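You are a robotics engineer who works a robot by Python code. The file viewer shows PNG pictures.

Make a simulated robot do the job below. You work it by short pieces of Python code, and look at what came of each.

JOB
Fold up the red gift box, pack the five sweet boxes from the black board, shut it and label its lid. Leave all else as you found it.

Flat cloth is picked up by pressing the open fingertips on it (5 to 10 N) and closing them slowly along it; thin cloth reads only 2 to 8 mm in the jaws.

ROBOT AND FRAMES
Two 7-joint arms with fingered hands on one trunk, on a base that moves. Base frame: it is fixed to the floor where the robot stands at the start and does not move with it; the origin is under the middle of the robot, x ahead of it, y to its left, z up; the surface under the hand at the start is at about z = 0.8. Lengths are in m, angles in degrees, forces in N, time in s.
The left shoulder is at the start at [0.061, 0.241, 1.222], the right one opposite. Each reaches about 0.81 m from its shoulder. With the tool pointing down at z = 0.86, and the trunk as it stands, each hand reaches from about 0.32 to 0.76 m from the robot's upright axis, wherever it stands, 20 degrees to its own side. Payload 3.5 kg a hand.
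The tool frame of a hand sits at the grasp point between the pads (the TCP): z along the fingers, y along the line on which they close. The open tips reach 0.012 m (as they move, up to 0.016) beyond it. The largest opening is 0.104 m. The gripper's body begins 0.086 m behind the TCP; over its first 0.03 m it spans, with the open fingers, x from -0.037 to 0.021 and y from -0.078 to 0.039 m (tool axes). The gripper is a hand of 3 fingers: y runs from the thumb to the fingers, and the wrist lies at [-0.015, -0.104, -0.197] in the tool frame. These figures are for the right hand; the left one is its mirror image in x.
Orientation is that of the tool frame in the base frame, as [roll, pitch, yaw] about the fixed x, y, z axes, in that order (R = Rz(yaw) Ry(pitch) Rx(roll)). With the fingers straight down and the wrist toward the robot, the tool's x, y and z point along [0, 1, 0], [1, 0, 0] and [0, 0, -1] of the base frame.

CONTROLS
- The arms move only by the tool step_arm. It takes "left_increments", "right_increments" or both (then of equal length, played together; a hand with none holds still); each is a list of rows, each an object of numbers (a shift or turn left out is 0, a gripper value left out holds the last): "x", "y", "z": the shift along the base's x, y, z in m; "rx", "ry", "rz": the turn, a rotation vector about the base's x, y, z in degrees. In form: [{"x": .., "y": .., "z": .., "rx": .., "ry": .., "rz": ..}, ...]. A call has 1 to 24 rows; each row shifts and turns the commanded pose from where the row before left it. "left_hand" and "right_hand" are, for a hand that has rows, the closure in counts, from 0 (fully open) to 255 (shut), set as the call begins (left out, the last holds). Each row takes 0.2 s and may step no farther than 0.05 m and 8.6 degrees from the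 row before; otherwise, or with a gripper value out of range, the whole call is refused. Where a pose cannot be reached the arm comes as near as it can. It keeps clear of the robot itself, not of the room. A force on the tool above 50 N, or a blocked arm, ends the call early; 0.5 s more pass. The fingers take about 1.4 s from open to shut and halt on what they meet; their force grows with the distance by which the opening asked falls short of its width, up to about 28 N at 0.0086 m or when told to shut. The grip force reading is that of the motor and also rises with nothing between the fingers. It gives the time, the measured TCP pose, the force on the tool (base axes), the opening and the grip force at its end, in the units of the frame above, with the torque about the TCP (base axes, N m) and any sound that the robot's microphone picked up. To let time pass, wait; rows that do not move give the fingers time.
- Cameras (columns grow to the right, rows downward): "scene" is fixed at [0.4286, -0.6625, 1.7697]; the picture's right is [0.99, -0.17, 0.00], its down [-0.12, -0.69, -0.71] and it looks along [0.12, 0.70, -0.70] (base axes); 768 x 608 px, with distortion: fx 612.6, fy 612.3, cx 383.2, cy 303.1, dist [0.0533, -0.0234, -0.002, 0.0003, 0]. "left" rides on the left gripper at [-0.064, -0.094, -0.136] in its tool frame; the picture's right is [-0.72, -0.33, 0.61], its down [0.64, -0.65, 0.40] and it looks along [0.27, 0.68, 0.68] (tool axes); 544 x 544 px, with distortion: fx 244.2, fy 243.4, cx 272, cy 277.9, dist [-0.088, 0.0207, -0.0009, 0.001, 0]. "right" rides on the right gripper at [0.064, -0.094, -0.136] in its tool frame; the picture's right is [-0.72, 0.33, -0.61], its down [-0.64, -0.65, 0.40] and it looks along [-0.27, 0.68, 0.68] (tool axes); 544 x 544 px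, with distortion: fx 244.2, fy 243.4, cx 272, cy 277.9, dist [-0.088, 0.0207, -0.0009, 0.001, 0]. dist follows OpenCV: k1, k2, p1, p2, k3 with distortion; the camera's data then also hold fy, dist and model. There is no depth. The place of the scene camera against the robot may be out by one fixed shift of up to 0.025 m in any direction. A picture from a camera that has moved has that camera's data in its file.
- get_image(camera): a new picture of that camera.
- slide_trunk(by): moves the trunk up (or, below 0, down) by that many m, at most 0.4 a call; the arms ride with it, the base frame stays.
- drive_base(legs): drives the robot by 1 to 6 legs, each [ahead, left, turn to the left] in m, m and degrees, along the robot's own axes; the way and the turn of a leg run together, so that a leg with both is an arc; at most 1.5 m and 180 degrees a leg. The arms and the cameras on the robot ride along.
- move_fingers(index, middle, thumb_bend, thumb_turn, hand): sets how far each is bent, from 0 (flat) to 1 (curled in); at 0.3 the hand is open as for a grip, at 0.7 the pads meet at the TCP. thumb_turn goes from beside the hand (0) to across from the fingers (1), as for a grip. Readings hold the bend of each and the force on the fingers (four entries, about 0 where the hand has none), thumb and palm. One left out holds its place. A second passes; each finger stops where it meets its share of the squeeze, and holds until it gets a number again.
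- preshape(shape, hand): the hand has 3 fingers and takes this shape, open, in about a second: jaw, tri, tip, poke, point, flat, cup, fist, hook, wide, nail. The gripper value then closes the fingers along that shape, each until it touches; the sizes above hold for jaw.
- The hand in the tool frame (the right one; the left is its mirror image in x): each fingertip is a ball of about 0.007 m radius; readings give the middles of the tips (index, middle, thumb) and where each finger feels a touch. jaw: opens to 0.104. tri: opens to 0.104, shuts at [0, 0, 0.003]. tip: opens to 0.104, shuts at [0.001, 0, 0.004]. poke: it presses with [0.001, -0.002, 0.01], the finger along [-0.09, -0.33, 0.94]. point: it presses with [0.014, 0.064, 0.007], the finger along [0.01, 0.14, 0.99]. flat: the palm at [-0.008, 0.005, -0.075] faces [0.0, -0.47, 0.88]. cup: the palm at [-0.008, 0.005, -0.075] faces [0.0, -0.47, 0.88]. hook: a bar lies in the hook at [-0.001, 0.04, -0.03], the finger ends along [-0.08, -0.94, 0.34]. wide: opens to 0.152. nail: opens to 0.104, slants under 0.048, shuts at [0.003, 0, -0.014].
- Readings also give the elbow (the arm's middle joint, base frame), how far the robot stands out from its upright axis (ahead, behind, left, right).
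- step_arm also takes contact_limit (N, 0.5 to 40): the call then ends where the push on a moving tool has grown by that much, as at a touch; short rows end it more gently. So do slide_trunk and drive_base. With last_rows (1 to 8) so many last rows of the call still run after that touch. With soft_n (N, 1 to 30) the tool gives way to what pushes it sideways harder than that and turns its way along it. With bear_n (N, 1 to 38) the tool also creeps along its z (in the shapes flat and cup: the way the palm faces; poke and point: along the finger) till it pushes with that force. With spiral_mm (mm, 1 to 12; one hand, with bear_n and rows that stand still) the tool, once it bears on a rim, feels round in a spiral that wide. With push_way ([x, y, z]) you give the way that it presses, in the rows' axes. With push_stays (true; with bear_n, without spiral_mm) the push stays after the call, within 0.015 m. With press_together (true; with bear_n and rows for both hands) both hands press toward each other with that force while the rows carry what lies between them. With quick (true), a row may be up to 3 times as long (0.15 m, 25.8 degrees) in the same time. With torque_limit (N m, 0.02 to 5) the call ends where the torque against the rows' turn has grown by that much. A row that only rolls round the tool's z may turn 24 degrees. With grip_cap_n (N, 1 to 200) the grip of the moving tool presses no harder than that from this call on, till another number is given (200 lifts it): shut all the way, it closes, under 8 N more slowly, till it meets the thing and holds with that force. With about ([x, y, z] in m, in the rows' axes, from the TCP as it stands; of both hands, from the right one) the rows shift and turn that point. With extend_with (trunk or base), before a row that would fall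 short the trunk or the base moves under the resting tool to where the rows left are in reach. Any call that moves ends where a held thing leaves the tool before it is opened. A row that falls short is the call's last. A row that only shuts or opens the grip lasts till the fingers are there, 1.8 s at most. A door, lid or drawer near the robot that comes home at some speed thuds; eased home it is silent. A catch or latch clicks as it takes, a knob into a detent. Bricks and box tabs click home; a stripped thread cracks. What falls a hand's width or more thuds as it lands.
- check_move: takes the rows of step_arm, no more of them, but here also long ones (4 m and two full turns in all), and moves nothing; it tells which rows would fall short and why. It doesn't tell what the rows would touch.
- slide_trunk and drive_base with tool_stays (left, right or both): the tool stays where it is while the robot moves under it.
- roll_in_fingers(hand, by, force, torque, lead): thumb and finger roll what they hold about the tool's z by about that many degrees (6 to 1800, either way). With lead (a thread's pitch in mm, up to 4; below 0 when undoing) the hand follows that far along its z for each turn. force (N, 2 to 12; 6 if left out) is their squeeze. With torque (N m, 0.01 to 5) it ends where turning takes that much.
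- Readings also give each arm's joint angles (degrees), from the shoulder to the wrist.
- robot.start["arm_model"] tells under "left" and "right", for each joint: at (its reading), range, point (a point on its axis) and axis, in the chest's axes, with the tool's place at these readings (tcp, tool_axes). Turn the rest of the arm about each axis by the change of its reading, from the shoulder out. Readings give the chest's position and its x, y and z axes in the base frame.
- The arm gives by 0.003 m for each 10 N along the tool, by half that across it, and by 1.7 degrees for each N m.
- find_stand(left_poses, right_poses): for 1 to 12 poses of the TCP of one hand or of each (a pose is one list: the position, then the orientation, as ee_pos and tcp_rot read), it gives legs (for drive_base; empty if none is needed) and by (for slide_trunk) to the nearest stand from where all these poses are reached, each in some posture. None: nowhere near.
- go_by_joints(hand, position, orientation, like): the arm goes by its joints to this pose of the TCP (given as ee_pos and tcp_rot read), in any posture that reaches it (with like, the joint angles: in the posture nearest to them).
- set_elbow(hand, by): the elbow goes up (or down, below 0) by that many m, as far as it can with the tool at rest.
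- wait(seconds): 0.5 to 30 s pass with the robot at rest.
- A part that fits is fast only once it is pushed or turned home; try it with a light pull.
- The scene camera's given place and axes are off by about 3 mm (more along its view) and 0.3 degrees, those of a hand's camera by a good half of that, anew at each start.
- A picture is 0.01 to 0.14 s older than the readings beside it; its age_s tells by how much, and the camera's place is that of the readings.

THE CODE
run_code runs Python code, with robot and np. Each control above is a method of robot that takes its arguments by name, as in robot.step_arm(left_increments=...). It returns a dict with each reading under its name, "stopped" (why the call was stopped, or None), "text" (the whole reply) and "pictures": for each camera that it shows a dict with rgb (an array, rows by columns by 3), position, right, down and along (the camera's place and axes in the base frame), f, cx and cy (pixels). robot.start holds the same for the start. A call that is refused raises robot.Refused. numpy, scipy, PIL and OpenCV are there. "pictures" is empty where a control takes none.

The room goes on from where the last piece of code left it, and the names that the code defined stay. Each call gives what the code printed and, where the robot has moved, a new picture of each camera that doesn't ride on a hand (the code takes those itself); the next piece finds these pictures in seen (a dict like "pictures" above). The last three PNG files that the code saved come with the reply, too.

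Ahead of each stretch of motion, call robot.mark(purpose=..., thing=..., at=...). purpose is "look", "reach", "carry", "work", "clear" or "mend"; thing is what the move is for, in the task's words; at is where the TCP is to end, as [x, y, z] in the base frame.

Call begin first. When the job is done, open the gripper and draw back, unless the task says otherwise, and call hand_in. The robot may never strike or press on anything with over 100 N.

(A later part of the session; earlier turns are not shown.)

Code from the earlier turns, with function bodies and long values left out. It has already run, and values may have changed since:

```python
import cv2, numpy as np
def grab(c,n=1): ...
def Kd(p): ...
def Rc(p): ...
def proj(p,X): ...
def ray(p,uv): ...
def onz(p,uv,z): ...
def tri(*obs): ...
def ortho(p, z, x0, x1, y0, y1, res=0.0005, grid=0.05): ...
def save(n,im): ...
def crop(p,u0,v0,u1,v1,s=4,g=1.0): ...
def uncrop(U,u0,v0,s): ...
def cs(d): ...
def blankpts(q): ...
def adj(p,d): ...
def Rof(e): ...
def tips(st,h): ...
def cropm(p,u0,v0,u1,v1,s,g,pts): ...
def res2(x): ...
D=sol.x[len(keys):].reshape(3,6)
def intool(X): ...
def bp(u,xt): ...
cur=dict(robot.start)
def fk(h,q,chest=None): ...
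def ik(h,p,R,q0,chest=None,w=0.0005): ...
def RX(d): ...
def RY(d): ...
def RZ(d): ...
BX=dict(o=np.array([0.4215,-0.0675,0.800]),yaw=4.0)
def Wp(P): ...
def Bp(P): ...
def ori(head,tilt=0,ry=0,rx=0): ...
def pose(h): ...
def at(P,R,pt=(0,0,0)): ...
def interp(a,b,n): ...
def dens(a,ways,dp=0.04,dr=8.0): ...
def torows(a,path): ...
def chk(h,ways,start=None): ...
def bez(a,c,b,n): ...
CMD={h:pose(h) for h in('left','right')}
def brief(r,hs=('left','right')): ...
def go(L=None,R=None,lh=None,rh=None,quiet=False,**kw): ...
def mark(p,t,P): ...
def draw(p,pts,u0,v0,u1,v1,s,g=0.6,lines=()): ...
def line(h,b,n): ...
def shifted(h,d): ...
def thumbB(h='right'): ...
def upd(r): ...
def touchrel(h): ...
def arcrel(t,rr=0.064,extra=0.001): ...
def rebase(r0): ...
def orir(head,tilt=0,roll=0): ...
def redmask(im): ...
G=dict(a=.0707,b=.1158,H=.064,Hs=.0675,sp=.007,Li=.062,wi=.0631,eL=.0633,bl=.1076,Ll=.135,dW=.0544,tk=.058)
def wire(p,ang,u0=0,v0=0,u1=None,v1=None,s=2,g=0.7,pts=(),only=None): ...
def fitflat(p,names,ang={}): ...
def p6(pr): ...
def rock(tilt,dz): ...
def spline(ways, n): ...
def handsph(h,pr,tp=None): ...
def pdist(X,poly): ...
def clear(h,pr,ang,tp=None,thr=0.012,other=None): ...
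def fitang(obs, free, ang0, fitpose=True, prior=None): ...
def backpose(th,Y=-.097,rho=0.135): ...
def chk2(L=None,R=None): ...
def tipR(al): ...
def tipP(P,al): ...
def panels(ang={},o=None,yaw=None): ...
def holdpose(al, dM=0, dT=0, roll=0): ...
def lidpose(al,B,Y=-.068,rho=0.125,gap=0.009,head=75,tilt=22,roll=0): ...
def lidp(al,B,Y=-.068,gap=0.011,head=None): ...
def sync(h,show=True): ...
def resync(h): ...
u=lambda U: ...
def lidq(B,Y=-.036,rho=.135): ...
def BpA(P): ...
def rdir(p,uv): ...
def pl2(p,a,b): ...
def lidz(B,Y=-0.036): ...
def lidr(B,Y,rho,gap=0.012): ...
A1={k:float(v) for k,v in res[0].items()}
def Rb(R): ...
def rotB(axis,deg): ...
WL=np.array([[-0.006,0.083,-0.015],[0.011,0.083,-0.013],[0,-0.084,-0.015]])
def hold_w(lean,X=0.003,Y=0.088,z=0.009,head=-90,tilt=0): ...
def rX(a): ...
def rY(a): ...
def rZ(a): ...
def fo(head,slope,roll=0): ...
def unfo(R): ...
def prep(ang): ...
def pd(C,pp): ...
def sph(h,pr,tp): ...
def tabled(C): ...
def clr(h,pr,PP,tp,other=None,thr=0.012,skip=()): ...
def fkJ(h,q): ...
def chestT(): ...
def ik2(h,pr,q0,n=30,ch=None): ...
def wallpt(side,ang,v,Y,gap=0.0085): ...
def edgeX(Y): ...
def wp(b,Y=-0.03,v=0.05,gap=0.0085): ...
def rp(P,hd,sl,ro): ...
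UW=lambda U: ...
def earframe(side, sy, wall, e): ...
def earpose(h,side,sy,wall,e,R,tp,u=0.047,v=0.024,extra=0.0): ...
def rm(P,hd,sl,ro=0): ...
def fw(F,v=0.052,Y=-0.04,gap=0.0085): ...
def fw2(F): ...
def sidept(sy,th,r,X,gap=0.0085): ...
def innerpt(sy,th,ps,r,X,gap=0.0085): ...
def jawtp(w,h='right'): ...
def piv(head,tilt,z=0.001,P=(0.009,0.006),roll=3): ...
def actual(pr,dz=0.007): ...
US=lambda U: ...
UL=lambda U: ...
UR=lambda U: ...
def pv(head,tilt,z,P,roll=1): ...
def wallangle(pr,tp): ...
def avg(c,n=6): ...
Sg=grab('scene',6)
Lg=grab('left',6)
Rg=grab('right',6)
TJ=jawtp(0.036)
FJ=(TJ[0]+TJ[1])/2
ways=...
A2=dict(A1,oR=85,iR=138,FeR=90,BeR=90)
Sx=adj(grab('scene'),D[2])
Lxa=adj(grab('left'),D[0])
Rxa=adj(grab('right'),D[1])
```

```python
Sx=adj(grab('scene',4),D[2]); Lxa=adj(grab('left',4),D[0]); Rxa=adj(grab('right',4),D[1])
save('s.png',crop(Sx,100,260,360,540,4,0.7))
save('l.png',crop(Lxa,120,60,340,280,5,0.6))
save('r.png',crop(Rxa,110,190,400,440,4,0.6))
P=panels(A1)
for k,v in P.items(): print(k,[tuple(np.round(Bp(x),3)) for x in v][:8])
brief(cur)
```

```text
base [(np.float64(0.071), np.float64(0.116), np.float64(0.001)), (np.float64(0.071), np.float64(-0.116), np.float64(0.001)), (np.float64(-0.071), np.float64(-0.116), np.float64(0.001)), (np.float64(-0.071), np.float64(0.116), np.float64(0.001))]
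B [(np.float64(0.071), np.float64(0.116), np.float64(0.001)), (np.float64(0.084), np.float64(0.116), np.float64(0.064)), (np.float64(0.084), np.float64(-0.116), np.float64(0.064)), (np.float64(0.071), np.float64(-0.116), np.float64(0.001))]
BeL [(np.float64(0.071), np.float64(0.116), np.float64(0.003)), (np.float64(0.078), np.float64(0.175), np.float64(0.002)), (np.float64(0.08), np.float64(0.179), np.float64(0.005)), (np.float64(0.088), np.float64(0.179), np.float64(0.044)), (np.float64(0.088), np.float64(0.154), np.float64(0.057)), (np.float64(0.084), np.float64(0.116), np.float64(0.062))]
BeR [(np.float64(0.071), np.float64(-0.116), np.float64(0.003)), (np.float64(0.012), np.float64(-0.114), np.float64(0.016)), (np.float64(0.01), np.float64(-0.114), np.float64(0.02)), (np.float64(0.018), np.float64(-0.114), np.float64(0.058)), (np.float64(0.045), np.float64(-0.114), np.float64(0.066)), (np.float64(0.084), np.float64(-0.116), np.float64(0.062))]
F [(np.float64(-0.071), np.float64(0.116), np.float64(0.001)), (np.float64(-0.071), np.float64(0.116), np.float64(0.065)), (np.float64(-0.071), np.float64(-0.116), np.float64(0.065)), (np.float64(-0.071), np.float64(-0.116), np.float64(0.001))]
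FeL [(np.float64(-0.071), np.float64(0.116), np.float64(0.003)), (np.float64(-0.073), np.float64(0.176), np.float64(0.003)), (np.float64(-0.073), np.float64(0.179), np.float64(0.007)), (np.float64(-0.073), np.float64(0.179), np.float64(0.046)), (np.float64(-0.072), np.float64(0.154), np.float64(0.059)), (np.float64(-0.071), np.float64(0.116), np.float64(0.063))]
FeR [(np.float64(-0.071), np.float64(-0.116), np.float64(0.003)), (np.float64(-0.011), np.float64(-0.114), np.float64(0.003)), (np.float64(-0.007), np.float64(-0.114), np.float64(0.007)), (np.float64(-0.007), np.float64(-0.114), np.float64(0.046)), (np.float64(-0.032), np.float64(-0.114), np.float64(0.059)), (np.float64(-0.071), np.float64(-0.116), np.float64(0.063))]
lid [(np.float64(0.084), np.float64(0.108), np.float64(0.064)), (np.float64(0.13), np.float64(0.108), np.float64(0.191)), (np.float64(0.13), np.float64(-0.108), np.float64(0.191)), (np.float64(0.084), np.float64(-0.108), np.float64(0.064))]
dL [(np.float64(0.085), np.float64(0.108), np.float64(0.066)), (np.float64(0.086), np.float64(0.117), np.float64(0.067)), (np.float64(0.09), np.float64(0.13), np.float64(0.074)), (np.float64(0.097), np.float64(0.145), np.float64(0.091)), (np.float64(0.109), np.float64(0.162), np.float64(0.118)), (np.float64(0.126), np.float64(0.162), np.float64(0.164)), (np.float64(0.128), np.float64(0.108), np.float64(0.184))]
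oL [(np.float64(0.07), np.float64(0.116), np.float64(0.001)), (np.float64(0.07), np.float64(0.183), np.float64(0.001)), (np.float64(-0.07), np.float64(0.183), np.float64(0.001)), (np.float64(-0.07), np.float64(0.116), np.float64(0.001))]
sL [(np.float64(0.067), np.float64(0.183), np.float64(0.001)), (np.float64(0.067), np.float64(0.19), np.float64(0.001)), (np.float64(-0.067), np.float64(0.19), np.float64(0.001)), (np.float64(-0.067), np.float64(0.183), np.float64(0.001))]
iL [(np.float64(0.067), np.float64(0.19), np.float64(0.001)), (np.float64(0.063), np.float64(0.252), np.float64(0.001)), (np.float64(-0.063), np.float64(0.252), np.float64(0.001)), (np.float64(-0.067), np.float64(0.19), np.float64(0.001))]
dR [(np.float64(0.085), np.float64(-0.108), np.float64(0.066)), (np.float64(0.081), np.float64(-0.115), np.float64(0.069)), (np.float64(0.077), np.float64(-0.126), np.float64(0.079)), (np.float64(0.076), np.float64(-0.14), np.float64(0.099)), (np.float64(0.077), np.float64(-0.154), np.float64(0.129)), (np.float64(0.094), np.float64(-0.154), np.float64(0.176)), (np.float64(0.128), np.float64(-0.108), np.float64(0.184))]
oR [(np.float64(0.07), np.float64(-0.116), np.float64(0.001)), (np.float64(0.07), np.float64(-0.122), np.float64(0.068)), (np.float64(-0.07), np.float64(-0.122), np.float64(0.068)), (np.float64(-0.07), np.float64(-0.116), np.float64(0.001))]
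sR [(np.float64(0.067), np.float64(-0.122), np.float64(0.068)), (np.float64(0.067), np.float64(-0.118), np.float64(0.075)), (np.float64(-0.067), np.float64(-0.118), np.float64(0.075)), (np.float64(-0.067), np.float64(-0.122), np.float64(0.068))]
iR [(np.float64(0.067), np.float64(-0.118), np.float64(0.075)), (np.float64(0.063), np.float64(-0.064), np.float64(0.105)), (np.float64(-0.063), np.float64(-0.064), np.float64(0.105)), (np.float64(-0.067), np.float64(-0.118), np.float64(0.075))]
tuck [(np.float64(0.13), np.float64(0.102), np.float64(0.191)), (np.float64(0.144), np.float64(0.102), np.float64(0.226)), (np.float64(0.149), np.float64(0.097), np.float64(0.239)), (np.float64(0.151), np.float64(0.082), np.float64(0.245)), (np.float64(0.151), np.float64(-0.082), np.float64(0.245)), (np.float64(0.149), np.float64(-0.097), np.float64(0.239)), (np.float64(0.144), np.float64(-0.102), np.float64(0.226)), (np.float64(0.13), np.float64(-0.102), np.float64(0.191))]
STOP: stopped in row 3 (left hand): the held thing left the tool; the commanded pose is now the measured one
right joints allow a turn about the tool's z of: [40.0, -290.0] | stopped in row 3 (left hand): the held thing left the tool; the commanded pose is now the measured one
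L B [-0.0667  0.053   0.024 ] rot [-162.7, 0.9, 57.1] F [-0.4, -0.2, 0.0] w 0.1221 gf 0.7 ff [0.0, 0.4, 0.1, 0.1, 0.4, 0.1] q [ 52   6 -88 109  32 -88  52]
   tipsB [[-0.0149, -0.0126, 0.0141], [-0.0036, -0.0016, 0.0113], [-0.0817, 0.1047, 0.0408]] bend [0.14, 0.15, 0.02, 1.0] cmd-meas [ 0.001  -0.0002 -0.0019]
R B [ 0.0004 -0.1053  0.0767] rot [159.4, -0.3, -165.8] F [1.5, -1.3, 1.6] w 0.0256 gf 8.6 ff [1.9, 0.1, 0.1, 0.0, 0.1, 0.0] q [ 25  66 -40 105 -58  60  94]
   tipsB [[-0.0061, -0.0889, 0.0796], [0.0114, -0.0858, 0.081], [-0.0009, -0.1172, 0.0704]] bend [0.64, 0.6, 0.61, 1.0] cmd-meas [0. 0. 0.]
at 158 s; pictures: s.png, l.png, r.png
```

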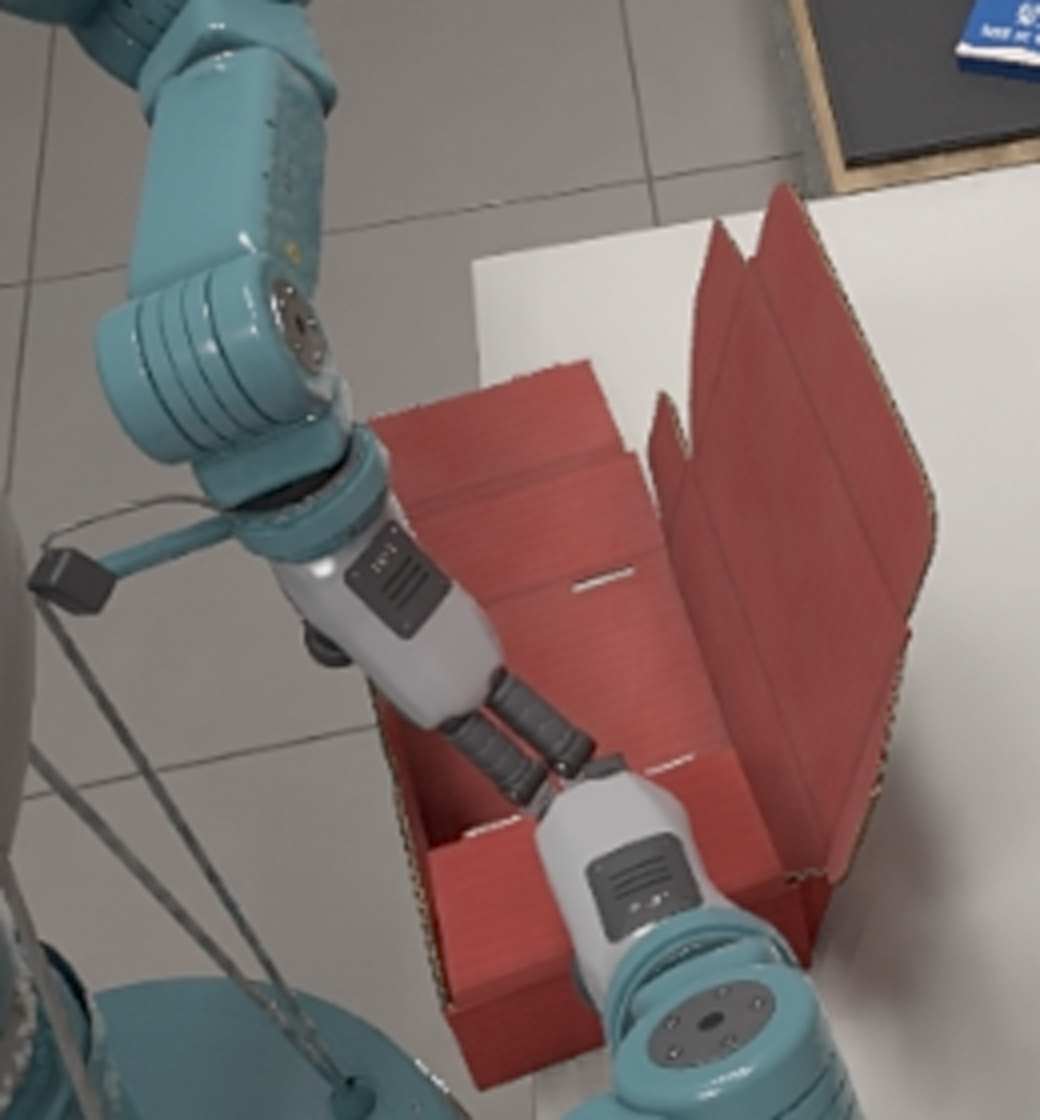

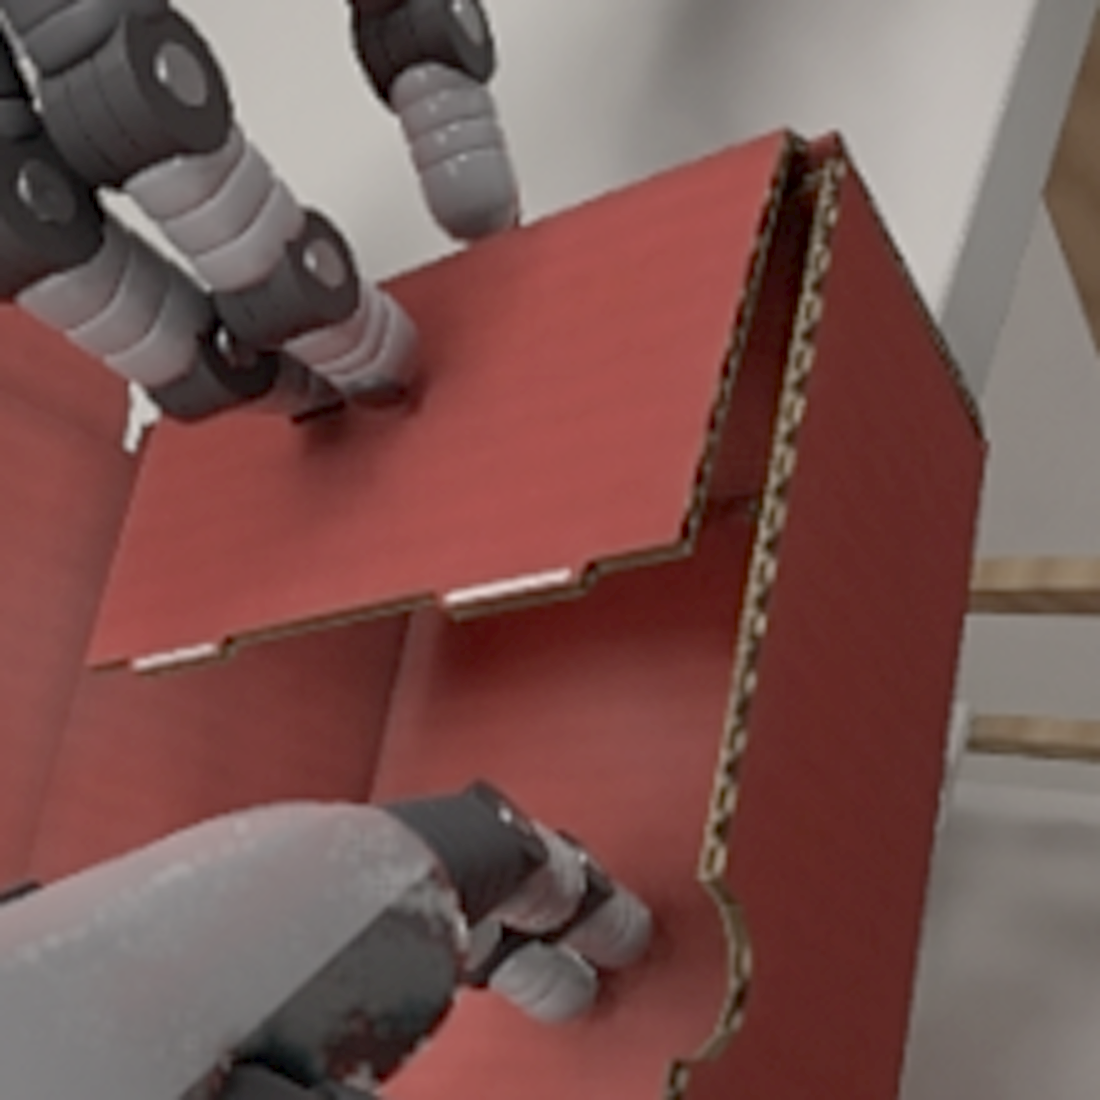

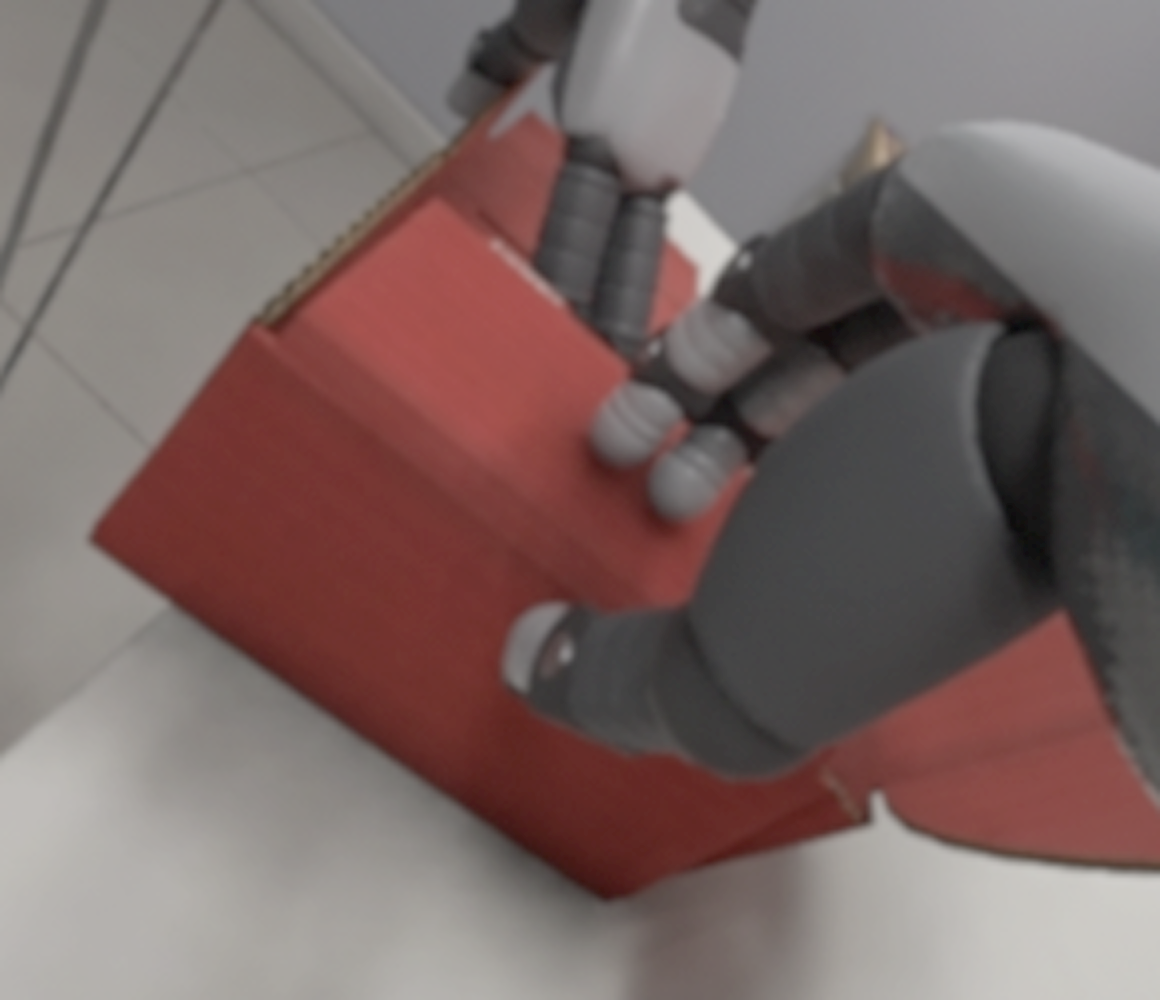

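```python
S=lambda U: uncrop(U,100,260,4); Lq=lambda U: uncrop(U,120,60,5); Rq=lambda U: uncrop(U,110,190,4)
obs=[(Sx,'iL',1,S((588,361))),(Sx,'oL',1,S((635,452))),(Sx,'oR',3,S((481,1089))),(Sx,'oR',2,S((447,1010))),
(Sx,'B',2,S((835,878))),(Sx,'iR',1,S((727,748))),(Sx,'iR',2,S((428,852))),(Sx,'lid',1,S((752,262))),(Sx,'lid',2,S((905,625))),
(Lxa,'F',3,Lq((987,440))),(Lxa,'oR',2,Lq((835,135))),(Lxa,'iR',2,Lq((688,548))),(Lxa,'iR',1,Lq((88,665))),
(Rxa,'oR',3,Rq((90,540))),(Rxa,'oR',0,Rq((610,898))),(Rxa,'oR',2,Rq((252,325))),(Rxa,'iR',2,Rq((438,198))),(Rxa,'B',2,Rq((870,822)))]
A0=dict(A1); A0.update(oR=90,iR=92)
res=fitang(obs,['B','lid','oR','iR'],A0)
print(res)
```

```text
{'B': 76.8, 'lid': -5.5, 'BeL': -7.2, 'BeR': 92.0, 'dR': 31.6, 'dL': -5.1, 'tuck': -1.6, 'F': 90.0, 'FeR': 92.0, 'FeL': -2.0, 'oR': 89.0, 'iR': 90.4} [ 0.2914 -0.0423  0.8005] 12.74 res [0.1 0.1 0.4 0.6 1.1 1.7 0.6 1.  3.6 2.  1.8 1.6 1.9 1.1 0.2 0.9 1.3 1.5]
({'B': np.float64(76.80573591067926), 'lid': np.float64(-5.467903516268558), 'BeL': -7.196533845249238, 'BeR': 92, 'dR': 31.630675418457074, 'dL': -5.133955901316612, 'tuck': -1.5523950987676836, 'F': 90, 'FeR': 92, 'FeL': -2, 'oR': np.float64(89.00324945805863), 'iR': np.float64(90.36240567970987)}, array([ 0.29144762, -0.04234591,  0.8005    ]), np.float64(12.742488894790103))
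at 158 s; pictures: none, as the robot has not moved
```

```python
A1=dict(res[0]); BX['o']=res[1]; BX['yaw']=float(res[2])
r2=fitang([(Lxa,'F',2,Lq((838,160))),(Sx,'F',2,S((444,1000))),(Rxa,'F',2,Rq((262,315)))],['F'],A1,fitpose=False)
brief(cur)
print(CMD)
print(jawtp(0.0256), jawtp(0.055), jawtp(0.104))
for th,ps in [(89,90),(85,95),(85,110),(85,135),(87,160),(90,180)]:
    print(th,ps,[np.round(innerpt(-1,th,ps,r,0),4) for r in (0.03,0.04,0.048)], np.round(sidept(-1,th,0.055,0),4))
print(np.round(ori(90,21),3)); print(np.round(pose('right')[1],3))
```

```text
{'B': 76.8, 'lid': -5.5, 'BeL': -7.2, 'BeR': 92.0, 'dR': 31.6, 'dL': -5.1, 'tuck': -1.6, 'F': 91.0, 'FeR': 92.0, 'FeL': -2.0, 'oR': 89.0, 'iR': 90.4} [ 0.2914 -0.0423  0.8005] 12.74 res [0.9 3.4 5.2]
STOP: stopped in row 3 (left hand): the held thing left the tool; the commanded pose is now the measured one
right joints allow a turn about the tool's z of: [40.0, -290.0] | stopped in row 3 (left hand): the held thing left the tool; the commanded pose is now the measured one
L B [-0.071   0.0426  0.024 ] rot [-162.7, 0.9, 57.1] F [-0.4, -0.2, 0.0] w 0.1221 gf 0.7 ff [0.0, 0.4, 0.1, 0.1, 0.4, 0.1] q [ 52   6 -88 109  32 -88  52]
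   tipsB [[-0.0175, -0.0216, 0.0141], [-0.0065, -0.0104, 0.0113], [-0.0873, 0.0939, 0.0408]] bend [0.14, 0.15, 0.02, 1.0] cmd-meas [ 0.001  -0.0002 -0.0019]
R B [ 1.00e-04 -1.14e-01  7.67e-02] rot [159.4, -0.3, -165.8] F [1.5, -1.3, 1.6] w 0.0256 gf 8.6 ff [1.9, 0.1, 0.1, 0.0, 0.1, 0.0] q [ 25  66 -40 105 -58  60  94]
   tipsB [[-0.0068, -0.0977, 0.0796], [0.0106, -0.0942, 0.081], [-0.0008, -0.1259, 0.0704]] bend [0.64, 0.6, 0.61, 1.0] cmd-meas [0. 0. 0.]
{'left': (array([ 0.21382449, -0.01670113,  0.82255045]), array([[ 0.5489392 ,  0.79193911, -0.26739148],
       [ 0.83568006, -0.52665931,  0.15578446],
       [-0.01745241, -0.30896993, -0.95091167]])), 'right': (array([ 0.3167, -0.1535,  0.8772]), array([[-0.96943206, -0.22783638, -0.09106078],
       [-0.24530402,  0.90791048,  0.33988896],
       [ 0.00523596,  0.35183683, -0.9360467 ]]))}
[[ 0.006   0.0198  0.004 ]
 [-0.011   0.0198  0.004 ]
 [ 0.     -0.0206  0.003 ]] [[ 0.006   0.0345  0.004 ]
 [-0.011   0.0345  0.004 ]
 [ 0.     -0.0353  0.003 ]] [[ 0.006   0.059   0.004 ]
 [-0.011   0.059   0.004 ]
 [ 0.     -0.0598  0.003 ]]
89 90 [array([ 0.    , -0.0823,  0.0827]), array([ 0.    , -0.0723,  0.0829]), array([ 0.    , -0.0643,  0.0831])] [ 0.     -0.1253  0.056 ]
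85 95 [array([ 0.    , -0.087 ,  0.0821]), array([ 0.    , -0.077 ,  0.0821]), array([ 0.    , -0.069 ,  0.0821])] [ 0.     -0.1291  0.0552]
85 110 [array([ 0.    , -0.0851,  0.0734]), array([ 0.    , -0.0755,  0.0708]), array([ 0.    , -0.0678,  0.0687])] [ 0.     -0.1291  0.0552]
85 135 [array([ 0.    , -0.087 ,  0.0589]), array([ 0.    , -0.0794,  0.0525]), array([ 0.    , -0.0732,  0.0473])] [ 0.     -0.1291  0.0552]
87 160 [array([ 0.    , -0.093 ,  0.0459]), array([ 0.    , -0.0891,  0.0367]), array([ 0.    , -0.0859,  0.0293])] [ 0.     -0.1272  0.0557]
90 180 [array([ 0.    , -0.1003,  0.0387]), array([ 0.    , -0.1003,  0.0287]), array([ 0.    , -0.1003,  0.0207])] [ 0.     -0.1243  0.0562]
[[-0.975 -0.206 -0.079]
 [-0.221  0.911  0.35 ]
 [ 0.     0.358 -0.934]]
[[-0.969 -0.228 -0.091]
 [-0.245  0.908  0.34 ]
 [ 0.005  0.352 -0.936]]
at 158 s; pictures: none, as the robot has not moved
```

```python
tp=jawtp(0.053)
Rr=ori(90,21)
pR=at(np.array([0.0,-0.1305,0.058]),Rr,tp[2])
print(Bp(pR[0]), [np.round(Bp(pR[0]+Rr@t),4) for t in tp])
l0=CMD['left']; pL=(l0[0]+np.array([0,0,-0.0068]),l0[1])
Ls=interp(l0,pL,2)+[pL]*3
r0=CMD['right']
Rs=[r0]+interp(r0,pR,4)
mark('mend','red gift box: right inner wall',Bp(pR[0]))
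r=go(L=Ls,R=Rs,rh=125)
Lxa=adj(grab('left',2),D[0]); Rxa=adj(grab('right',2),D[1])
save('l.png',crop(Lxa,120,60,340,280,4,0.6))
save('r.png',crop(Rxa,110,190,400,440,3,0.6))
```

```text
[-3.08445622e-18 -9.95532952e-02  7.30927619e-02] [array([-0.006 , -0.0668,  0.0814]), array([ 0.011 , -0.0668,  0.0814]), array([ 0.    , -0.1305,  0.058 ])]
STOP: stopped in row 2 (left hand): the held thing left the tool; the commanded pose is now the measured one
left joints allow a turn about the tool's z of: [130.0, -80.0] | right joints allow a turn about the tool's z of: [40.0, -290.0] | stopped in row 2 (left hand): the held thing left the tool; the commanded pose is now the measured one
L B [-0.0711  0.0425  0.024 ] rot [-162.7, 0.9, 57.1] F [-0.4, -0.2, 0.0] w 0.1142 gf 0.6 ff [0.0, 0.1, 0.1, 0.1, 0.5, 0.0] q [ 52   6 -88 109  32 -88  52]
   tipsB [[-0.0177, -0.0217, 0.0141], [-0.0066, -0.0104, 0.0113], [-0.0726, 0.0926, 0.0434]] bend [0.14, 0.15, 0.16, 1.0] cmd-meas [0. 0. 0.]
R B [ 0.0002 -0.1138  0.0766] rot [159.4, -0.3, -165.8] F [1.2, 0.4, 1.1] w 0.0541 gf 0.1 ff [1.2, 0.0, 0.0, 0.1, 0.0, 0.1] q [ 25  66 -40 105 -58  60  94]
   tipsB [[-0.007, -0.0826, 0.0846], [0.0103, -0.0765, 0.0855], [0.0006, -0.1444, 0.0622]] bend [0.5, 0.46, 0.5, 1.0] cmd-meas [0. 0. 0.]
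at 159 s; pictures: scene, l.png, r.png
```

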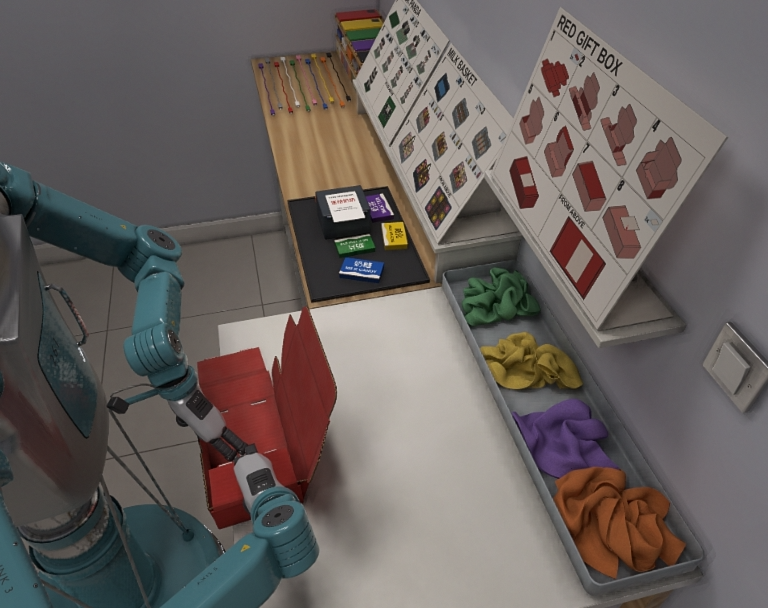

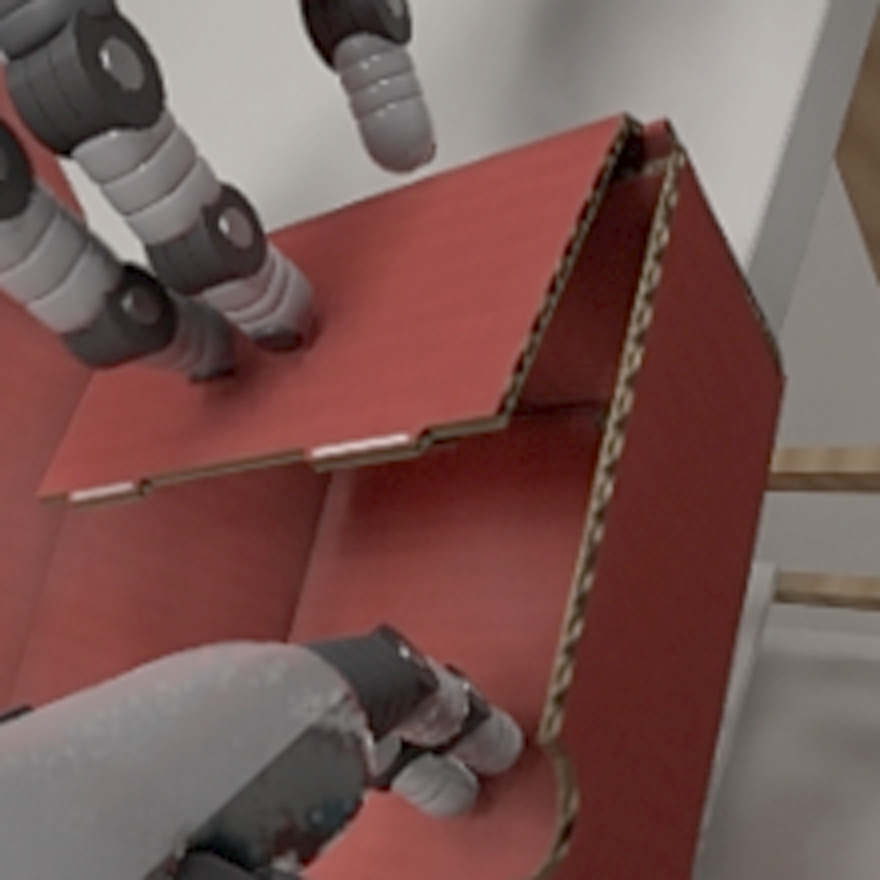

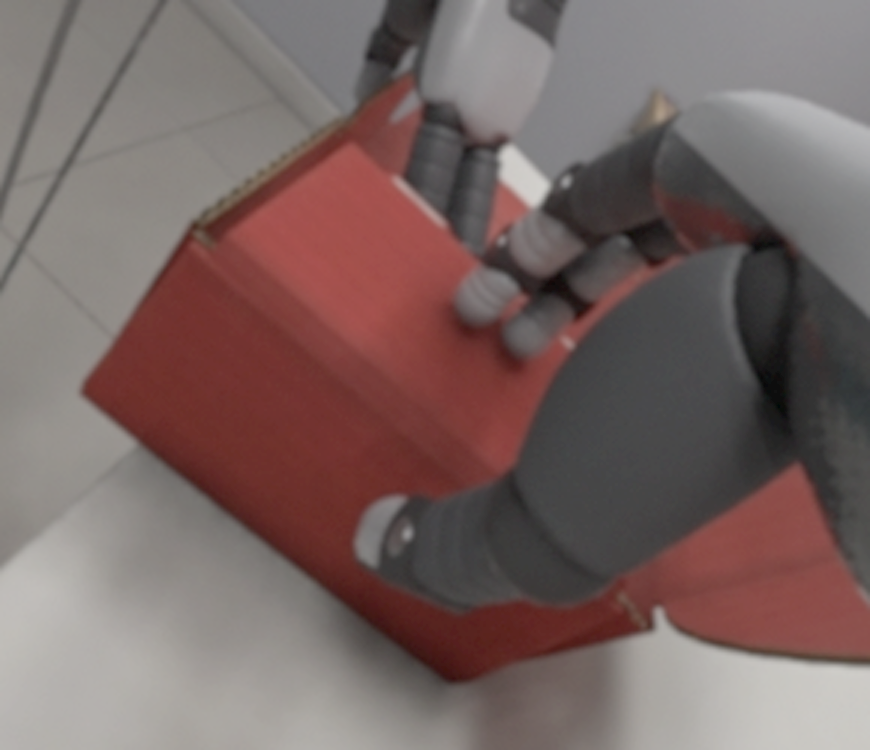

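```python
print(cur['text'])
print({k:v for k,v in cur.items() if k not in('text','pictures')})
print(WL)
Sx=adj(grab('scene',4),D[2]); Lxa=adj(grab('left',4),D[0])
save('s.png',crop(Sx,140,360,340,540,5,0.7))
save('l.png',crop(Lxa,130,60,400,544,2,0.6))
```

```text
time_s: 159.0
left_ee_pos: [0.2127, -0.0166, 0.8245]
left_tcp_rot: [-162.7, 0.9, 57.1]
left_wrist_force: [-0.4, -0.2, 0.0]
left_wrist_torque: [-0.04, 0.0, 0.01]
left_width: 0.1142
left_finger_force: 0.6
left_shape: fingers
left_bend: [0.14, 0.15, 0.16, 1.0]
left_finger forces: [0.0, 0.1, 0.1, 0.1, 0.5, 0.0]
left_fingertips: [[-0.0065, 0.0825, -0.0152], [0.0093, 0.0829, -0.0127], [0.0337, -0.0411, -0.0081]]
left_touch: [-, -, [0.0387, -0.0363, -0.01]]
left_joint angles: [52.1, 5.8, -87.8, 108.9, 31.7, -87.8, 52.1]
left_elbow: [0.1463, 0.2967, 1.0132]
right_ee_pos: [0.3167, -0.1533, 0.8771]
right_tcp_rot: [159.4, -0.3, -165.8]
right_wrist_force: [1.2, 0.4, 1.1]
right_wrist_torque: [0.05, 0.02, -0.02]
right_width: 0.0541
right_finger_force: 0.1
right_shape: jaw
right_bend: [0.5, 0.46, 0.5, 1.0]
right_finger forces: [1.2, 0.0, 0.0, 0.1, 0.0, 0.1]
right_fingertips: [[0.0064, 0.0322, 0.0036], [-0.011, 0.0378, 0.0046], [0.0003, -0.0337, 0.0027]]
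right_touch: [[0.0105, 0.035, 0.0122], -, -]
right_joint angles: [24.7, 66.4, -40.1, 104.8, -57.9, 60.4, 94.3]
right_elbow: [0.1562, -0.4721, 1.1011]
left joints allow a turn about the tool's z of: [130.0, -80.0]
right joints allow a turn about the tool's z of: [40.0, -290.0]
trunk travel left (down, up): [-0.319, 0.435]
robot x, y, heading: [-0.0704, 0.0021, 12.2]
stands out: [0.413, 0.24, 0.305, 0.583]
chest position: [-0.0342, 0.0099, 1.2237]
chest axes: [[0.9717, 0.2073, -0.1129], [-0.2086, 0.978, 0.0], [0.1104, 0.0235, 0.9936]]
stopped in row 2 (left hand): the held thing left the tool; the commanded pose is now the measured one
{'stopped': 'stopped in row 2 (left hand): the held thing left the tool; the commanded pose is now the measured one', 'time_s': 159.0, 'left_ee_pos': [0.2127, -0.0166, 0.8245], 'left_tcp_rot': [-162.7, 0.9, 57.1], 'left_wrist_force': [-0.4, -0.2, 0.0], 'left_wrist_torque': [-0.04, 0.0, 0.01], 'left_width': 0.1142, 'left_finger_force': 0.6, 'left_shape': 'fingers', 'left_bend': [0.14, 0.15, 0.16, 1.0], 'left_finger forces': [0.0, 0.1, 0.1, 0.1, 0.5, 0.0], 'left_fingertips': [[-0.0065, 0.0825, -0.0152], [0.0093, 0.0829, -0.0127], [0.0337, -0.0411, -0.0081]], 'left_joint angles': [52.1, 5.8, -87.8, 108.9, 31.7, -87.8, 52.1], 'left_elbow': [0.1463, 0.2967, 1.0132], 'right_ee_pos': [0.3167, -0.1533, 0.8771], 'right_tcp_rot': [159.4, -0.3, -165.8], 'right_wrist_force': [1.2, 0.4, 1.1], 'right_wrist_torque': [0.05, 0.02, -0.02], 'right_width': 0.0541, 'right_finger_force': 0.1, 'right_shape': 'jaw', 'right_bend': [0.5, 0.46, 0.5, 1.0], 'right_finger forces': [1.2, 0.0, 0.0, 0.1, 0.0, 0.1], 'right_fingertips': [[0.0064, 0.0322, 0.0036], [-0.011, 0.0378, 0.0046], [0.0003, -0.0337, 0.0027]], 'right_joint angles': [24.7, 66.4, -40.1, 104.8, -57.9, 60.4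, 94.3], 'right_elbow': [0.1562, -0.4721, 1.1011], 'trunk travel left (down, up)': [-0.319, 0.435], 'robot x, y, heading': [-0.0704, 0.0021, 12.2], 'stands out': [0.413, 0.24, 0.305, 0.583], 'chest position': [-0.0342, 0.0099, 1.2237], 'chest axes': [[0.9717, 0.2073, -0.1129], [-0.2086, 0.978, 0.0], [0.1104, 0.0235, 0.9936]], 'arm_model': {'left': {'at': [24.88, -4.08, -13.99, 132.54, -9.08, -115.04, 8.22], 'range': [[-66.0, 170.0], [-23.0, 147.0], [-147.0, 147.0], [2.0, 144.0], [-164.0, 164.0], [-115.0, 115.0], [-172.0, 172.0]], 'point': [[0.02, 0.1735, 0.0], [0.02, 0.2405, 0.0], [0.058, 0.2341, -0.0819], [0.1716, 0.2121, -0.2608], [0.2295, 0.1944, -0.1894], [0.2976, 0.1699, -0.0144], [0.3354, 0.1699, -0.0543]], 'axis': [[0.0, -1.0, 0.0], [0.9072, 0.0, 0.4206], [-0.4196, 0.0712, 0.9049], [-0.2484, -0.9679, -0.039], [-0.3597, 0.1296, -0.924], [-0.1034, -0.9898, -0.0985], [-0.6879, -0.0004, 0.7258]], 'slides': [False, False, False, False, False, False, False], 'tcp': [0.4236, 0.1549, -0.1987], 'tool_axes': [[-0.0004, 1.0, 0.0002], [0.9936, 0.0003, 0.1126], [0.1126, 0.0003, -0.9936]]}, 'right': {'at': [9.54, 39.37, 3.36, 141.48, 34.52, -100.0, 28.34], 'range': [[-66.0, 170.0], [-23.0, 147.0], [-147.0, 147.0], [2.0, 144.0], [-164.0, 164.0], [-115.0, 115.0], [-172.0, 172.0]], 'point': [[0.02, -0.1735, 0.0], [0.02, -0.2405, 0.0], [0.0316, -0.2979, -0.069], [0.0867, -0.4331, -0.2241], [0.1564, -0.4038, -0.1689], [0.2527, -0.3152, -0.0321], [0.2906, -0.3152, -0.072]], 'axis': [[0.0, -1.0, 0.0], [-0.9862, 0.0, -0.1657], [0.1281, -0.6343, -0.7624], [-0.1627, -0.7717, 0.6148], [0.5091, 0.4681, 0.7223], [0.3448, -0.8798, 0.3271], [0.6882, 0.0, -0.7255]], 'slides': [False, False, False, False, False, False, False], 'tcp': [0.3788, -0.3001, -0.2163], 'tool_axes': [[-0.0005, 1.0, -0.0005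], [0.9936, 0.0006, 0.113], [0.113, -0.0004, -0.9936]]}}, "left joints allow a turn about the tool's z of": [130.0, -80.0], "right joints allow a turn about the tool's z of": [40.0, -290.0], 'stopped in row 6 (left hand)': "the force on the tool changed by as much as was asked; the commanded pose now lies on the row's line, as far along as the tool got", 'left_still pressing with': 24, 'stopped in row 6 (right hand)': "the force on the tool changed by as much as was asked; the commanded pose now lies on the row's line, as far along as the tool got", 'stopped in row 7 (right hand)': "the force on the tool changed by as much as was asked; the commanded pose now lies on the row's line, as far along as the tool got", 'left_mean force': [-5.0, 2.34, 14.88], 'right_mean force': [-0.08, -0.52, 1.17], 'stopped in row 3 (right hand)': 'the held thing left the tool; the commanded pose is now the measured one', 'stopped in row 5 (right hand)': "the force on the tool changed by as much as was asked; the commanded pose now lies on the row's line, as far along as the tool got", 'stopped in row 3 (left hand)': 'the held thing left the tool; the commanded pose is now the measured one', 'left_touch': [None, None, [0.0387, -0.0363, -0.01]], 'right_touch': [[0.0105, 0.035, 0.0122], None, None], 'stopped in row 2 (left hand)': 'the held thing left the tool; the commanded pose is now the measured one'}
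[[-0.006  0.083 -0.015]
 [ 0.011  0.083 -0.013]
 [ 0.    -0.084 -0.015]]
at 160 s; pictures: s.png, l.png
```

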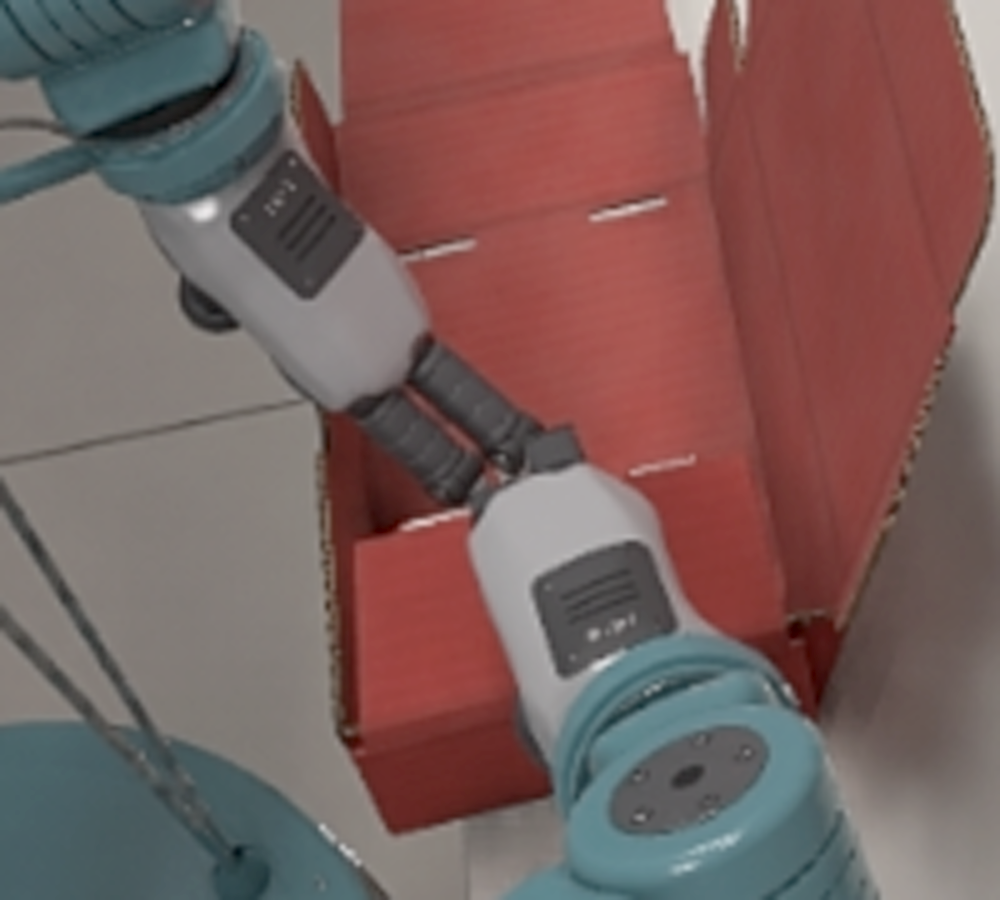

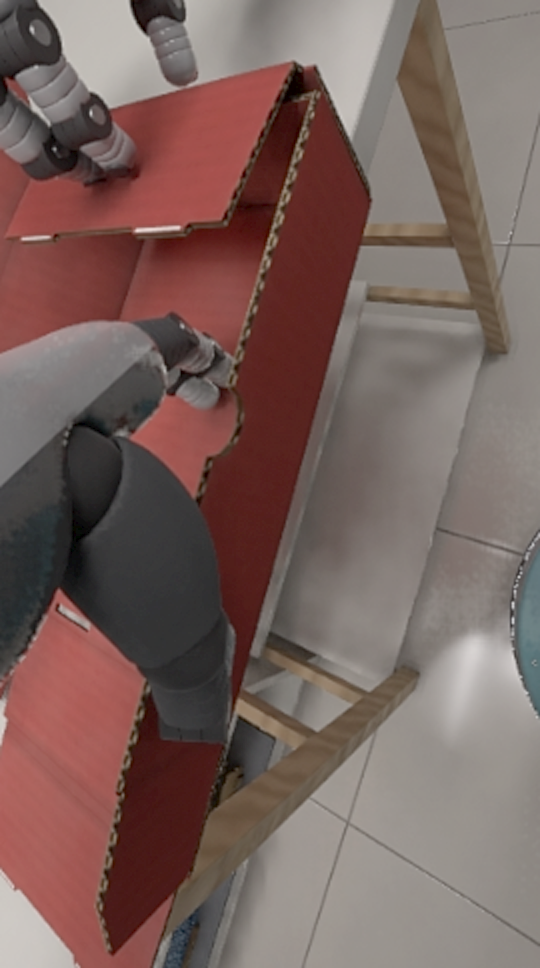

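```python
S=lambda U: uncrop(U,140,360,5); Lq=lambda U: uncrop(U,130,60,2)
obs=[(Sx,'oL',1,S((688,52))),(Sx,'oR',3,S((392,833))),(Sx,'oR',2,S((350,745))),
(Sx,'B',2,S((833,612))),(Sx,'iR',1,S((745,456))),(Sx,'iR',2,S((357,541))),(Sx,'F',2,S((343,733))),(Sx,'oL',3,S((341,237))),
(Lxa,'F',3,Lq((370,200))),(Lxa,'oR',2,Lq((314,66))),(Lxa,'iR',2,Lq((226,222))),(Lxa,'iR',1,Lq((8,238))),(Lxa,'F',2,Lq((314,94)))]
obs=[o for o in obs if not(o[1]=='oL' and o[2]==3)]
res=fitang(obs,['B','F','oR','iR'],A1)
A1=dict(res[0]); BX['o']=res[1]; BX['yaw']=float(res[2])
brief(cur)
save('s.png',wire(Sx,A1,140,290,360,540,4,0.7))
save('l.png',wire(Lxa,A1,100,60,400,544,2,0.6))
print([ (Y,round(edgeX(Y),4)) for Y in (-0.116,0,0.116,0.25)])
```

```text
{'B': 80.8, 'lid': -5.5, 'BeL': -7.2, 'BeR': 92.0, 'dR': 31.6, 'dL': -5.1, 'tuck': -1.6, 'F': 89.3, 'FeR': 92.0, 'FeL': -2.0, 'oR': 81.6, 'iR': 94.1} [ 0.3048 -0.0362  0.8005] 5.4 res [0.2 1.2 2.3 0.3 0.2 1.5 1.1 2.9 2.2 0.9 0.9 0.9]
STOP: stopped in row 2 (left hand): the held thing left the tool; the commanded pose is now the measured one
left joints allow a turn about the tool's z of: [130.0, -80.0] | right joints allow a turn about the tool's z of: [40.0, -290.0] | stopped in row 2 (left hand): the held thing left the tool; the commanded pose is now the measured one
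L B [-0.0898  0.0282  0.024 ] rot [-162.7, 0.9, 57.1] F [-0.4, -0.2, 0.0] w 0.1142 gf 0.6 ff [0.0, 0.1, 0.1, 0.1, 0.5, 0.0] q [ 52   6 -88 109  32 -88  52]
   tipsB [[-0.0286, -0.0286, 0.0141], [-0.0191, -0.0161, 0.0113], [-0.0976, 0.0777, 0.0434]] bend [0.14, 0.15, 0.16, 1.0] cmd-meas [0. 0. 0.]
R B [ 0.0009 -0.1177  0.0766] rot [159.4, -0.3, -165.8] F [1.2, 0.4, 1.1] w 0.0541 gf 0.1 ff [1.2, 0.0, 0.0, 0.1, 0.0, 0.1] q [ 25  66 -40 105 -58  60  94]
   tipsB [[-0.0102, -0.0876, 0.0846], [0.0061, -0.0794, 0.0855], [0.0052, -0.148, 0.0622]] bend [0.5, 0.46, 0.5, 1.0] cmd-meas [0. 0. 0.]
[(-0.116, np.float64(-0.0486)), (0, np.float64(-0.0455)), (0.116, np.float64(-0.0423)), (0.25, np.float64(-0.0386))]
at 160 s; pictures: s.png, l.png
```

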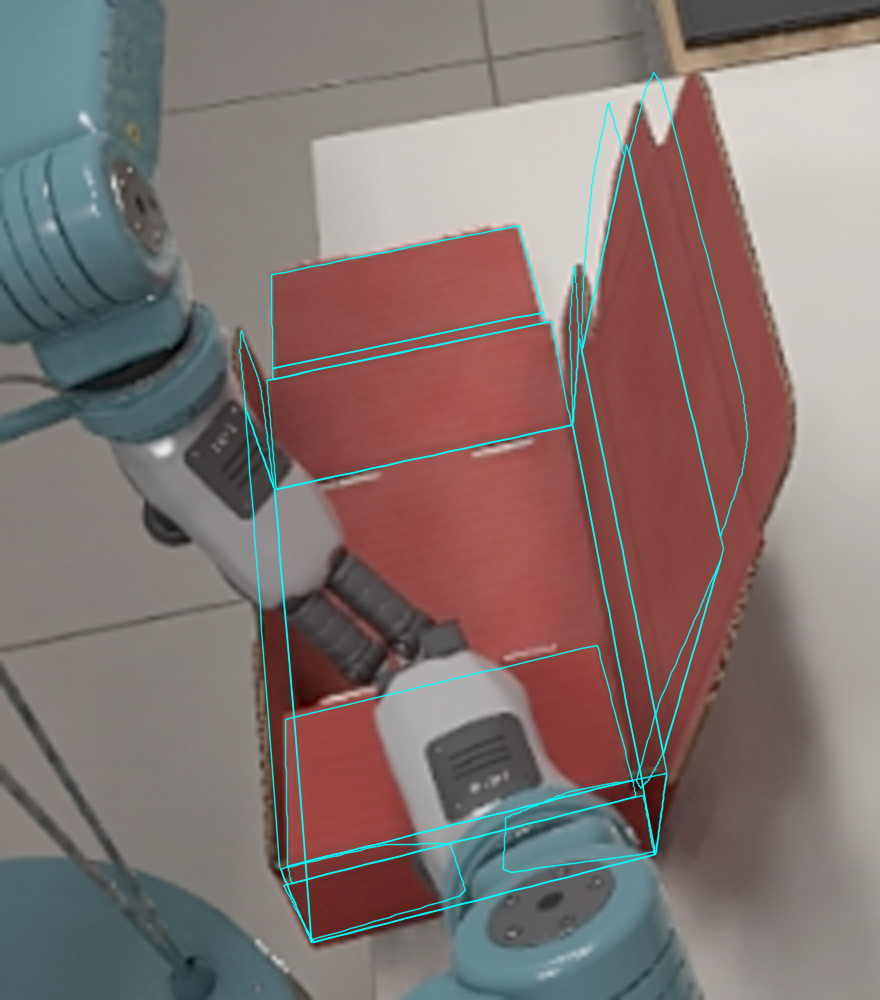

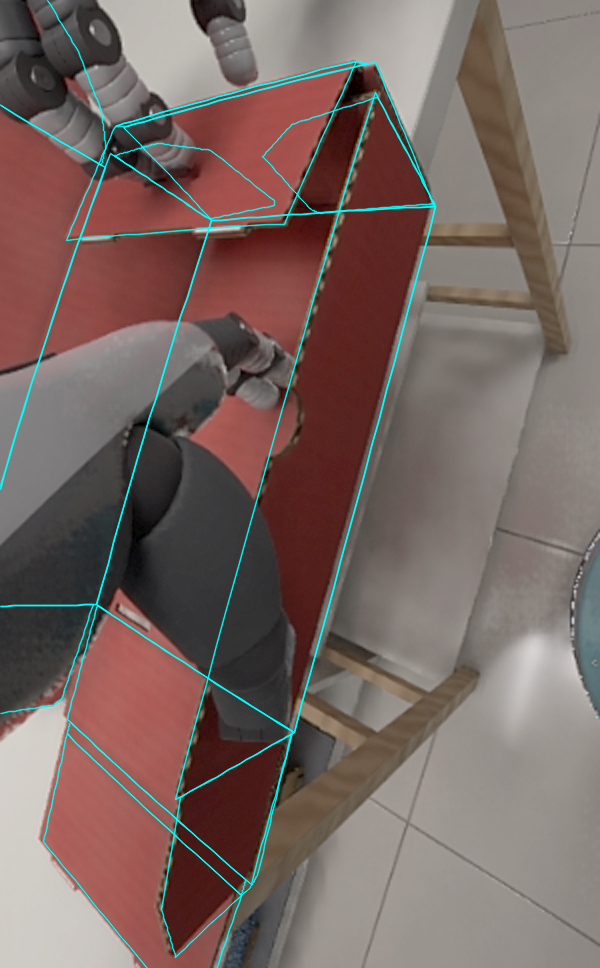

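```python
g=robot.get_image(camera='left'); print([k for k in g.keys()]); print(g['text'][:1500])
```

```text
['stopped', 'text', 'taken', 'pictures']
taken
at 160 s; pictures: none, as the robot has not moved
```

```python
r=robot.wait(seconds=0.5); upd(r); cur['stopped']=r.get('stopped'); brief(cur); print(r['left_fingertips'], r.get('left_touch'))
Sx2=adj(grab('scene',2),D[2]); Lxa2=adj(grab('left',2),D[0])
save('l.png',wire(Lxa2,A1,100,60,400,544,2,0.6))
```

```text
L B [-0.0896  0.0281  0.0243] rot [-162.6, 0.9, 57.1] F [-0.2, 0.0, 0.3] w 0.095 gf 0.3 ff [0.1, 0.0, 0.0, 0.0, 0.4, 0.0] q [ 52   6 -88 109  32 -88  52]
   tipsB [[-0.0284, -0.0288, 0.0142], [-0.0189, -0.0162, 0.0115], [-0.0824, 0.06, 0.0529]] bend [0.14, 0.15, 0.41, 1.0] cmd-meas [-0.0002  0.0001 -0.0003]
R B [ 0.0007 -0.1177  0.0767] rot [159.4, -0.3, -165.8] F [-0.2, -0.8, 1.0] w 0.0529 gf 0.1 ff [0.1, 1.0, 0.0, 0.0, 0.1, 0.0] q [ 25  66 -40 105 -58  60  94]
   tipsB [[-0.0104, -0.0858, 0.085], [0.007, -0.0842, 0.085], [0.005, -0.148, 0.0623]] bend [0.49, 0.5, 0.5, 1.0] cmd-meas [ 0.0002  0.     -0.0001]
[[-0.0065, 0.0825, -0.0152], [0.0093, 0.0829, -0.0127], [0.0291, -0.0222, -0.0235]] [None, None, [0.0346, -0.0131, -0.0205]]
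at 161 s; pictures: scene, l.png
```

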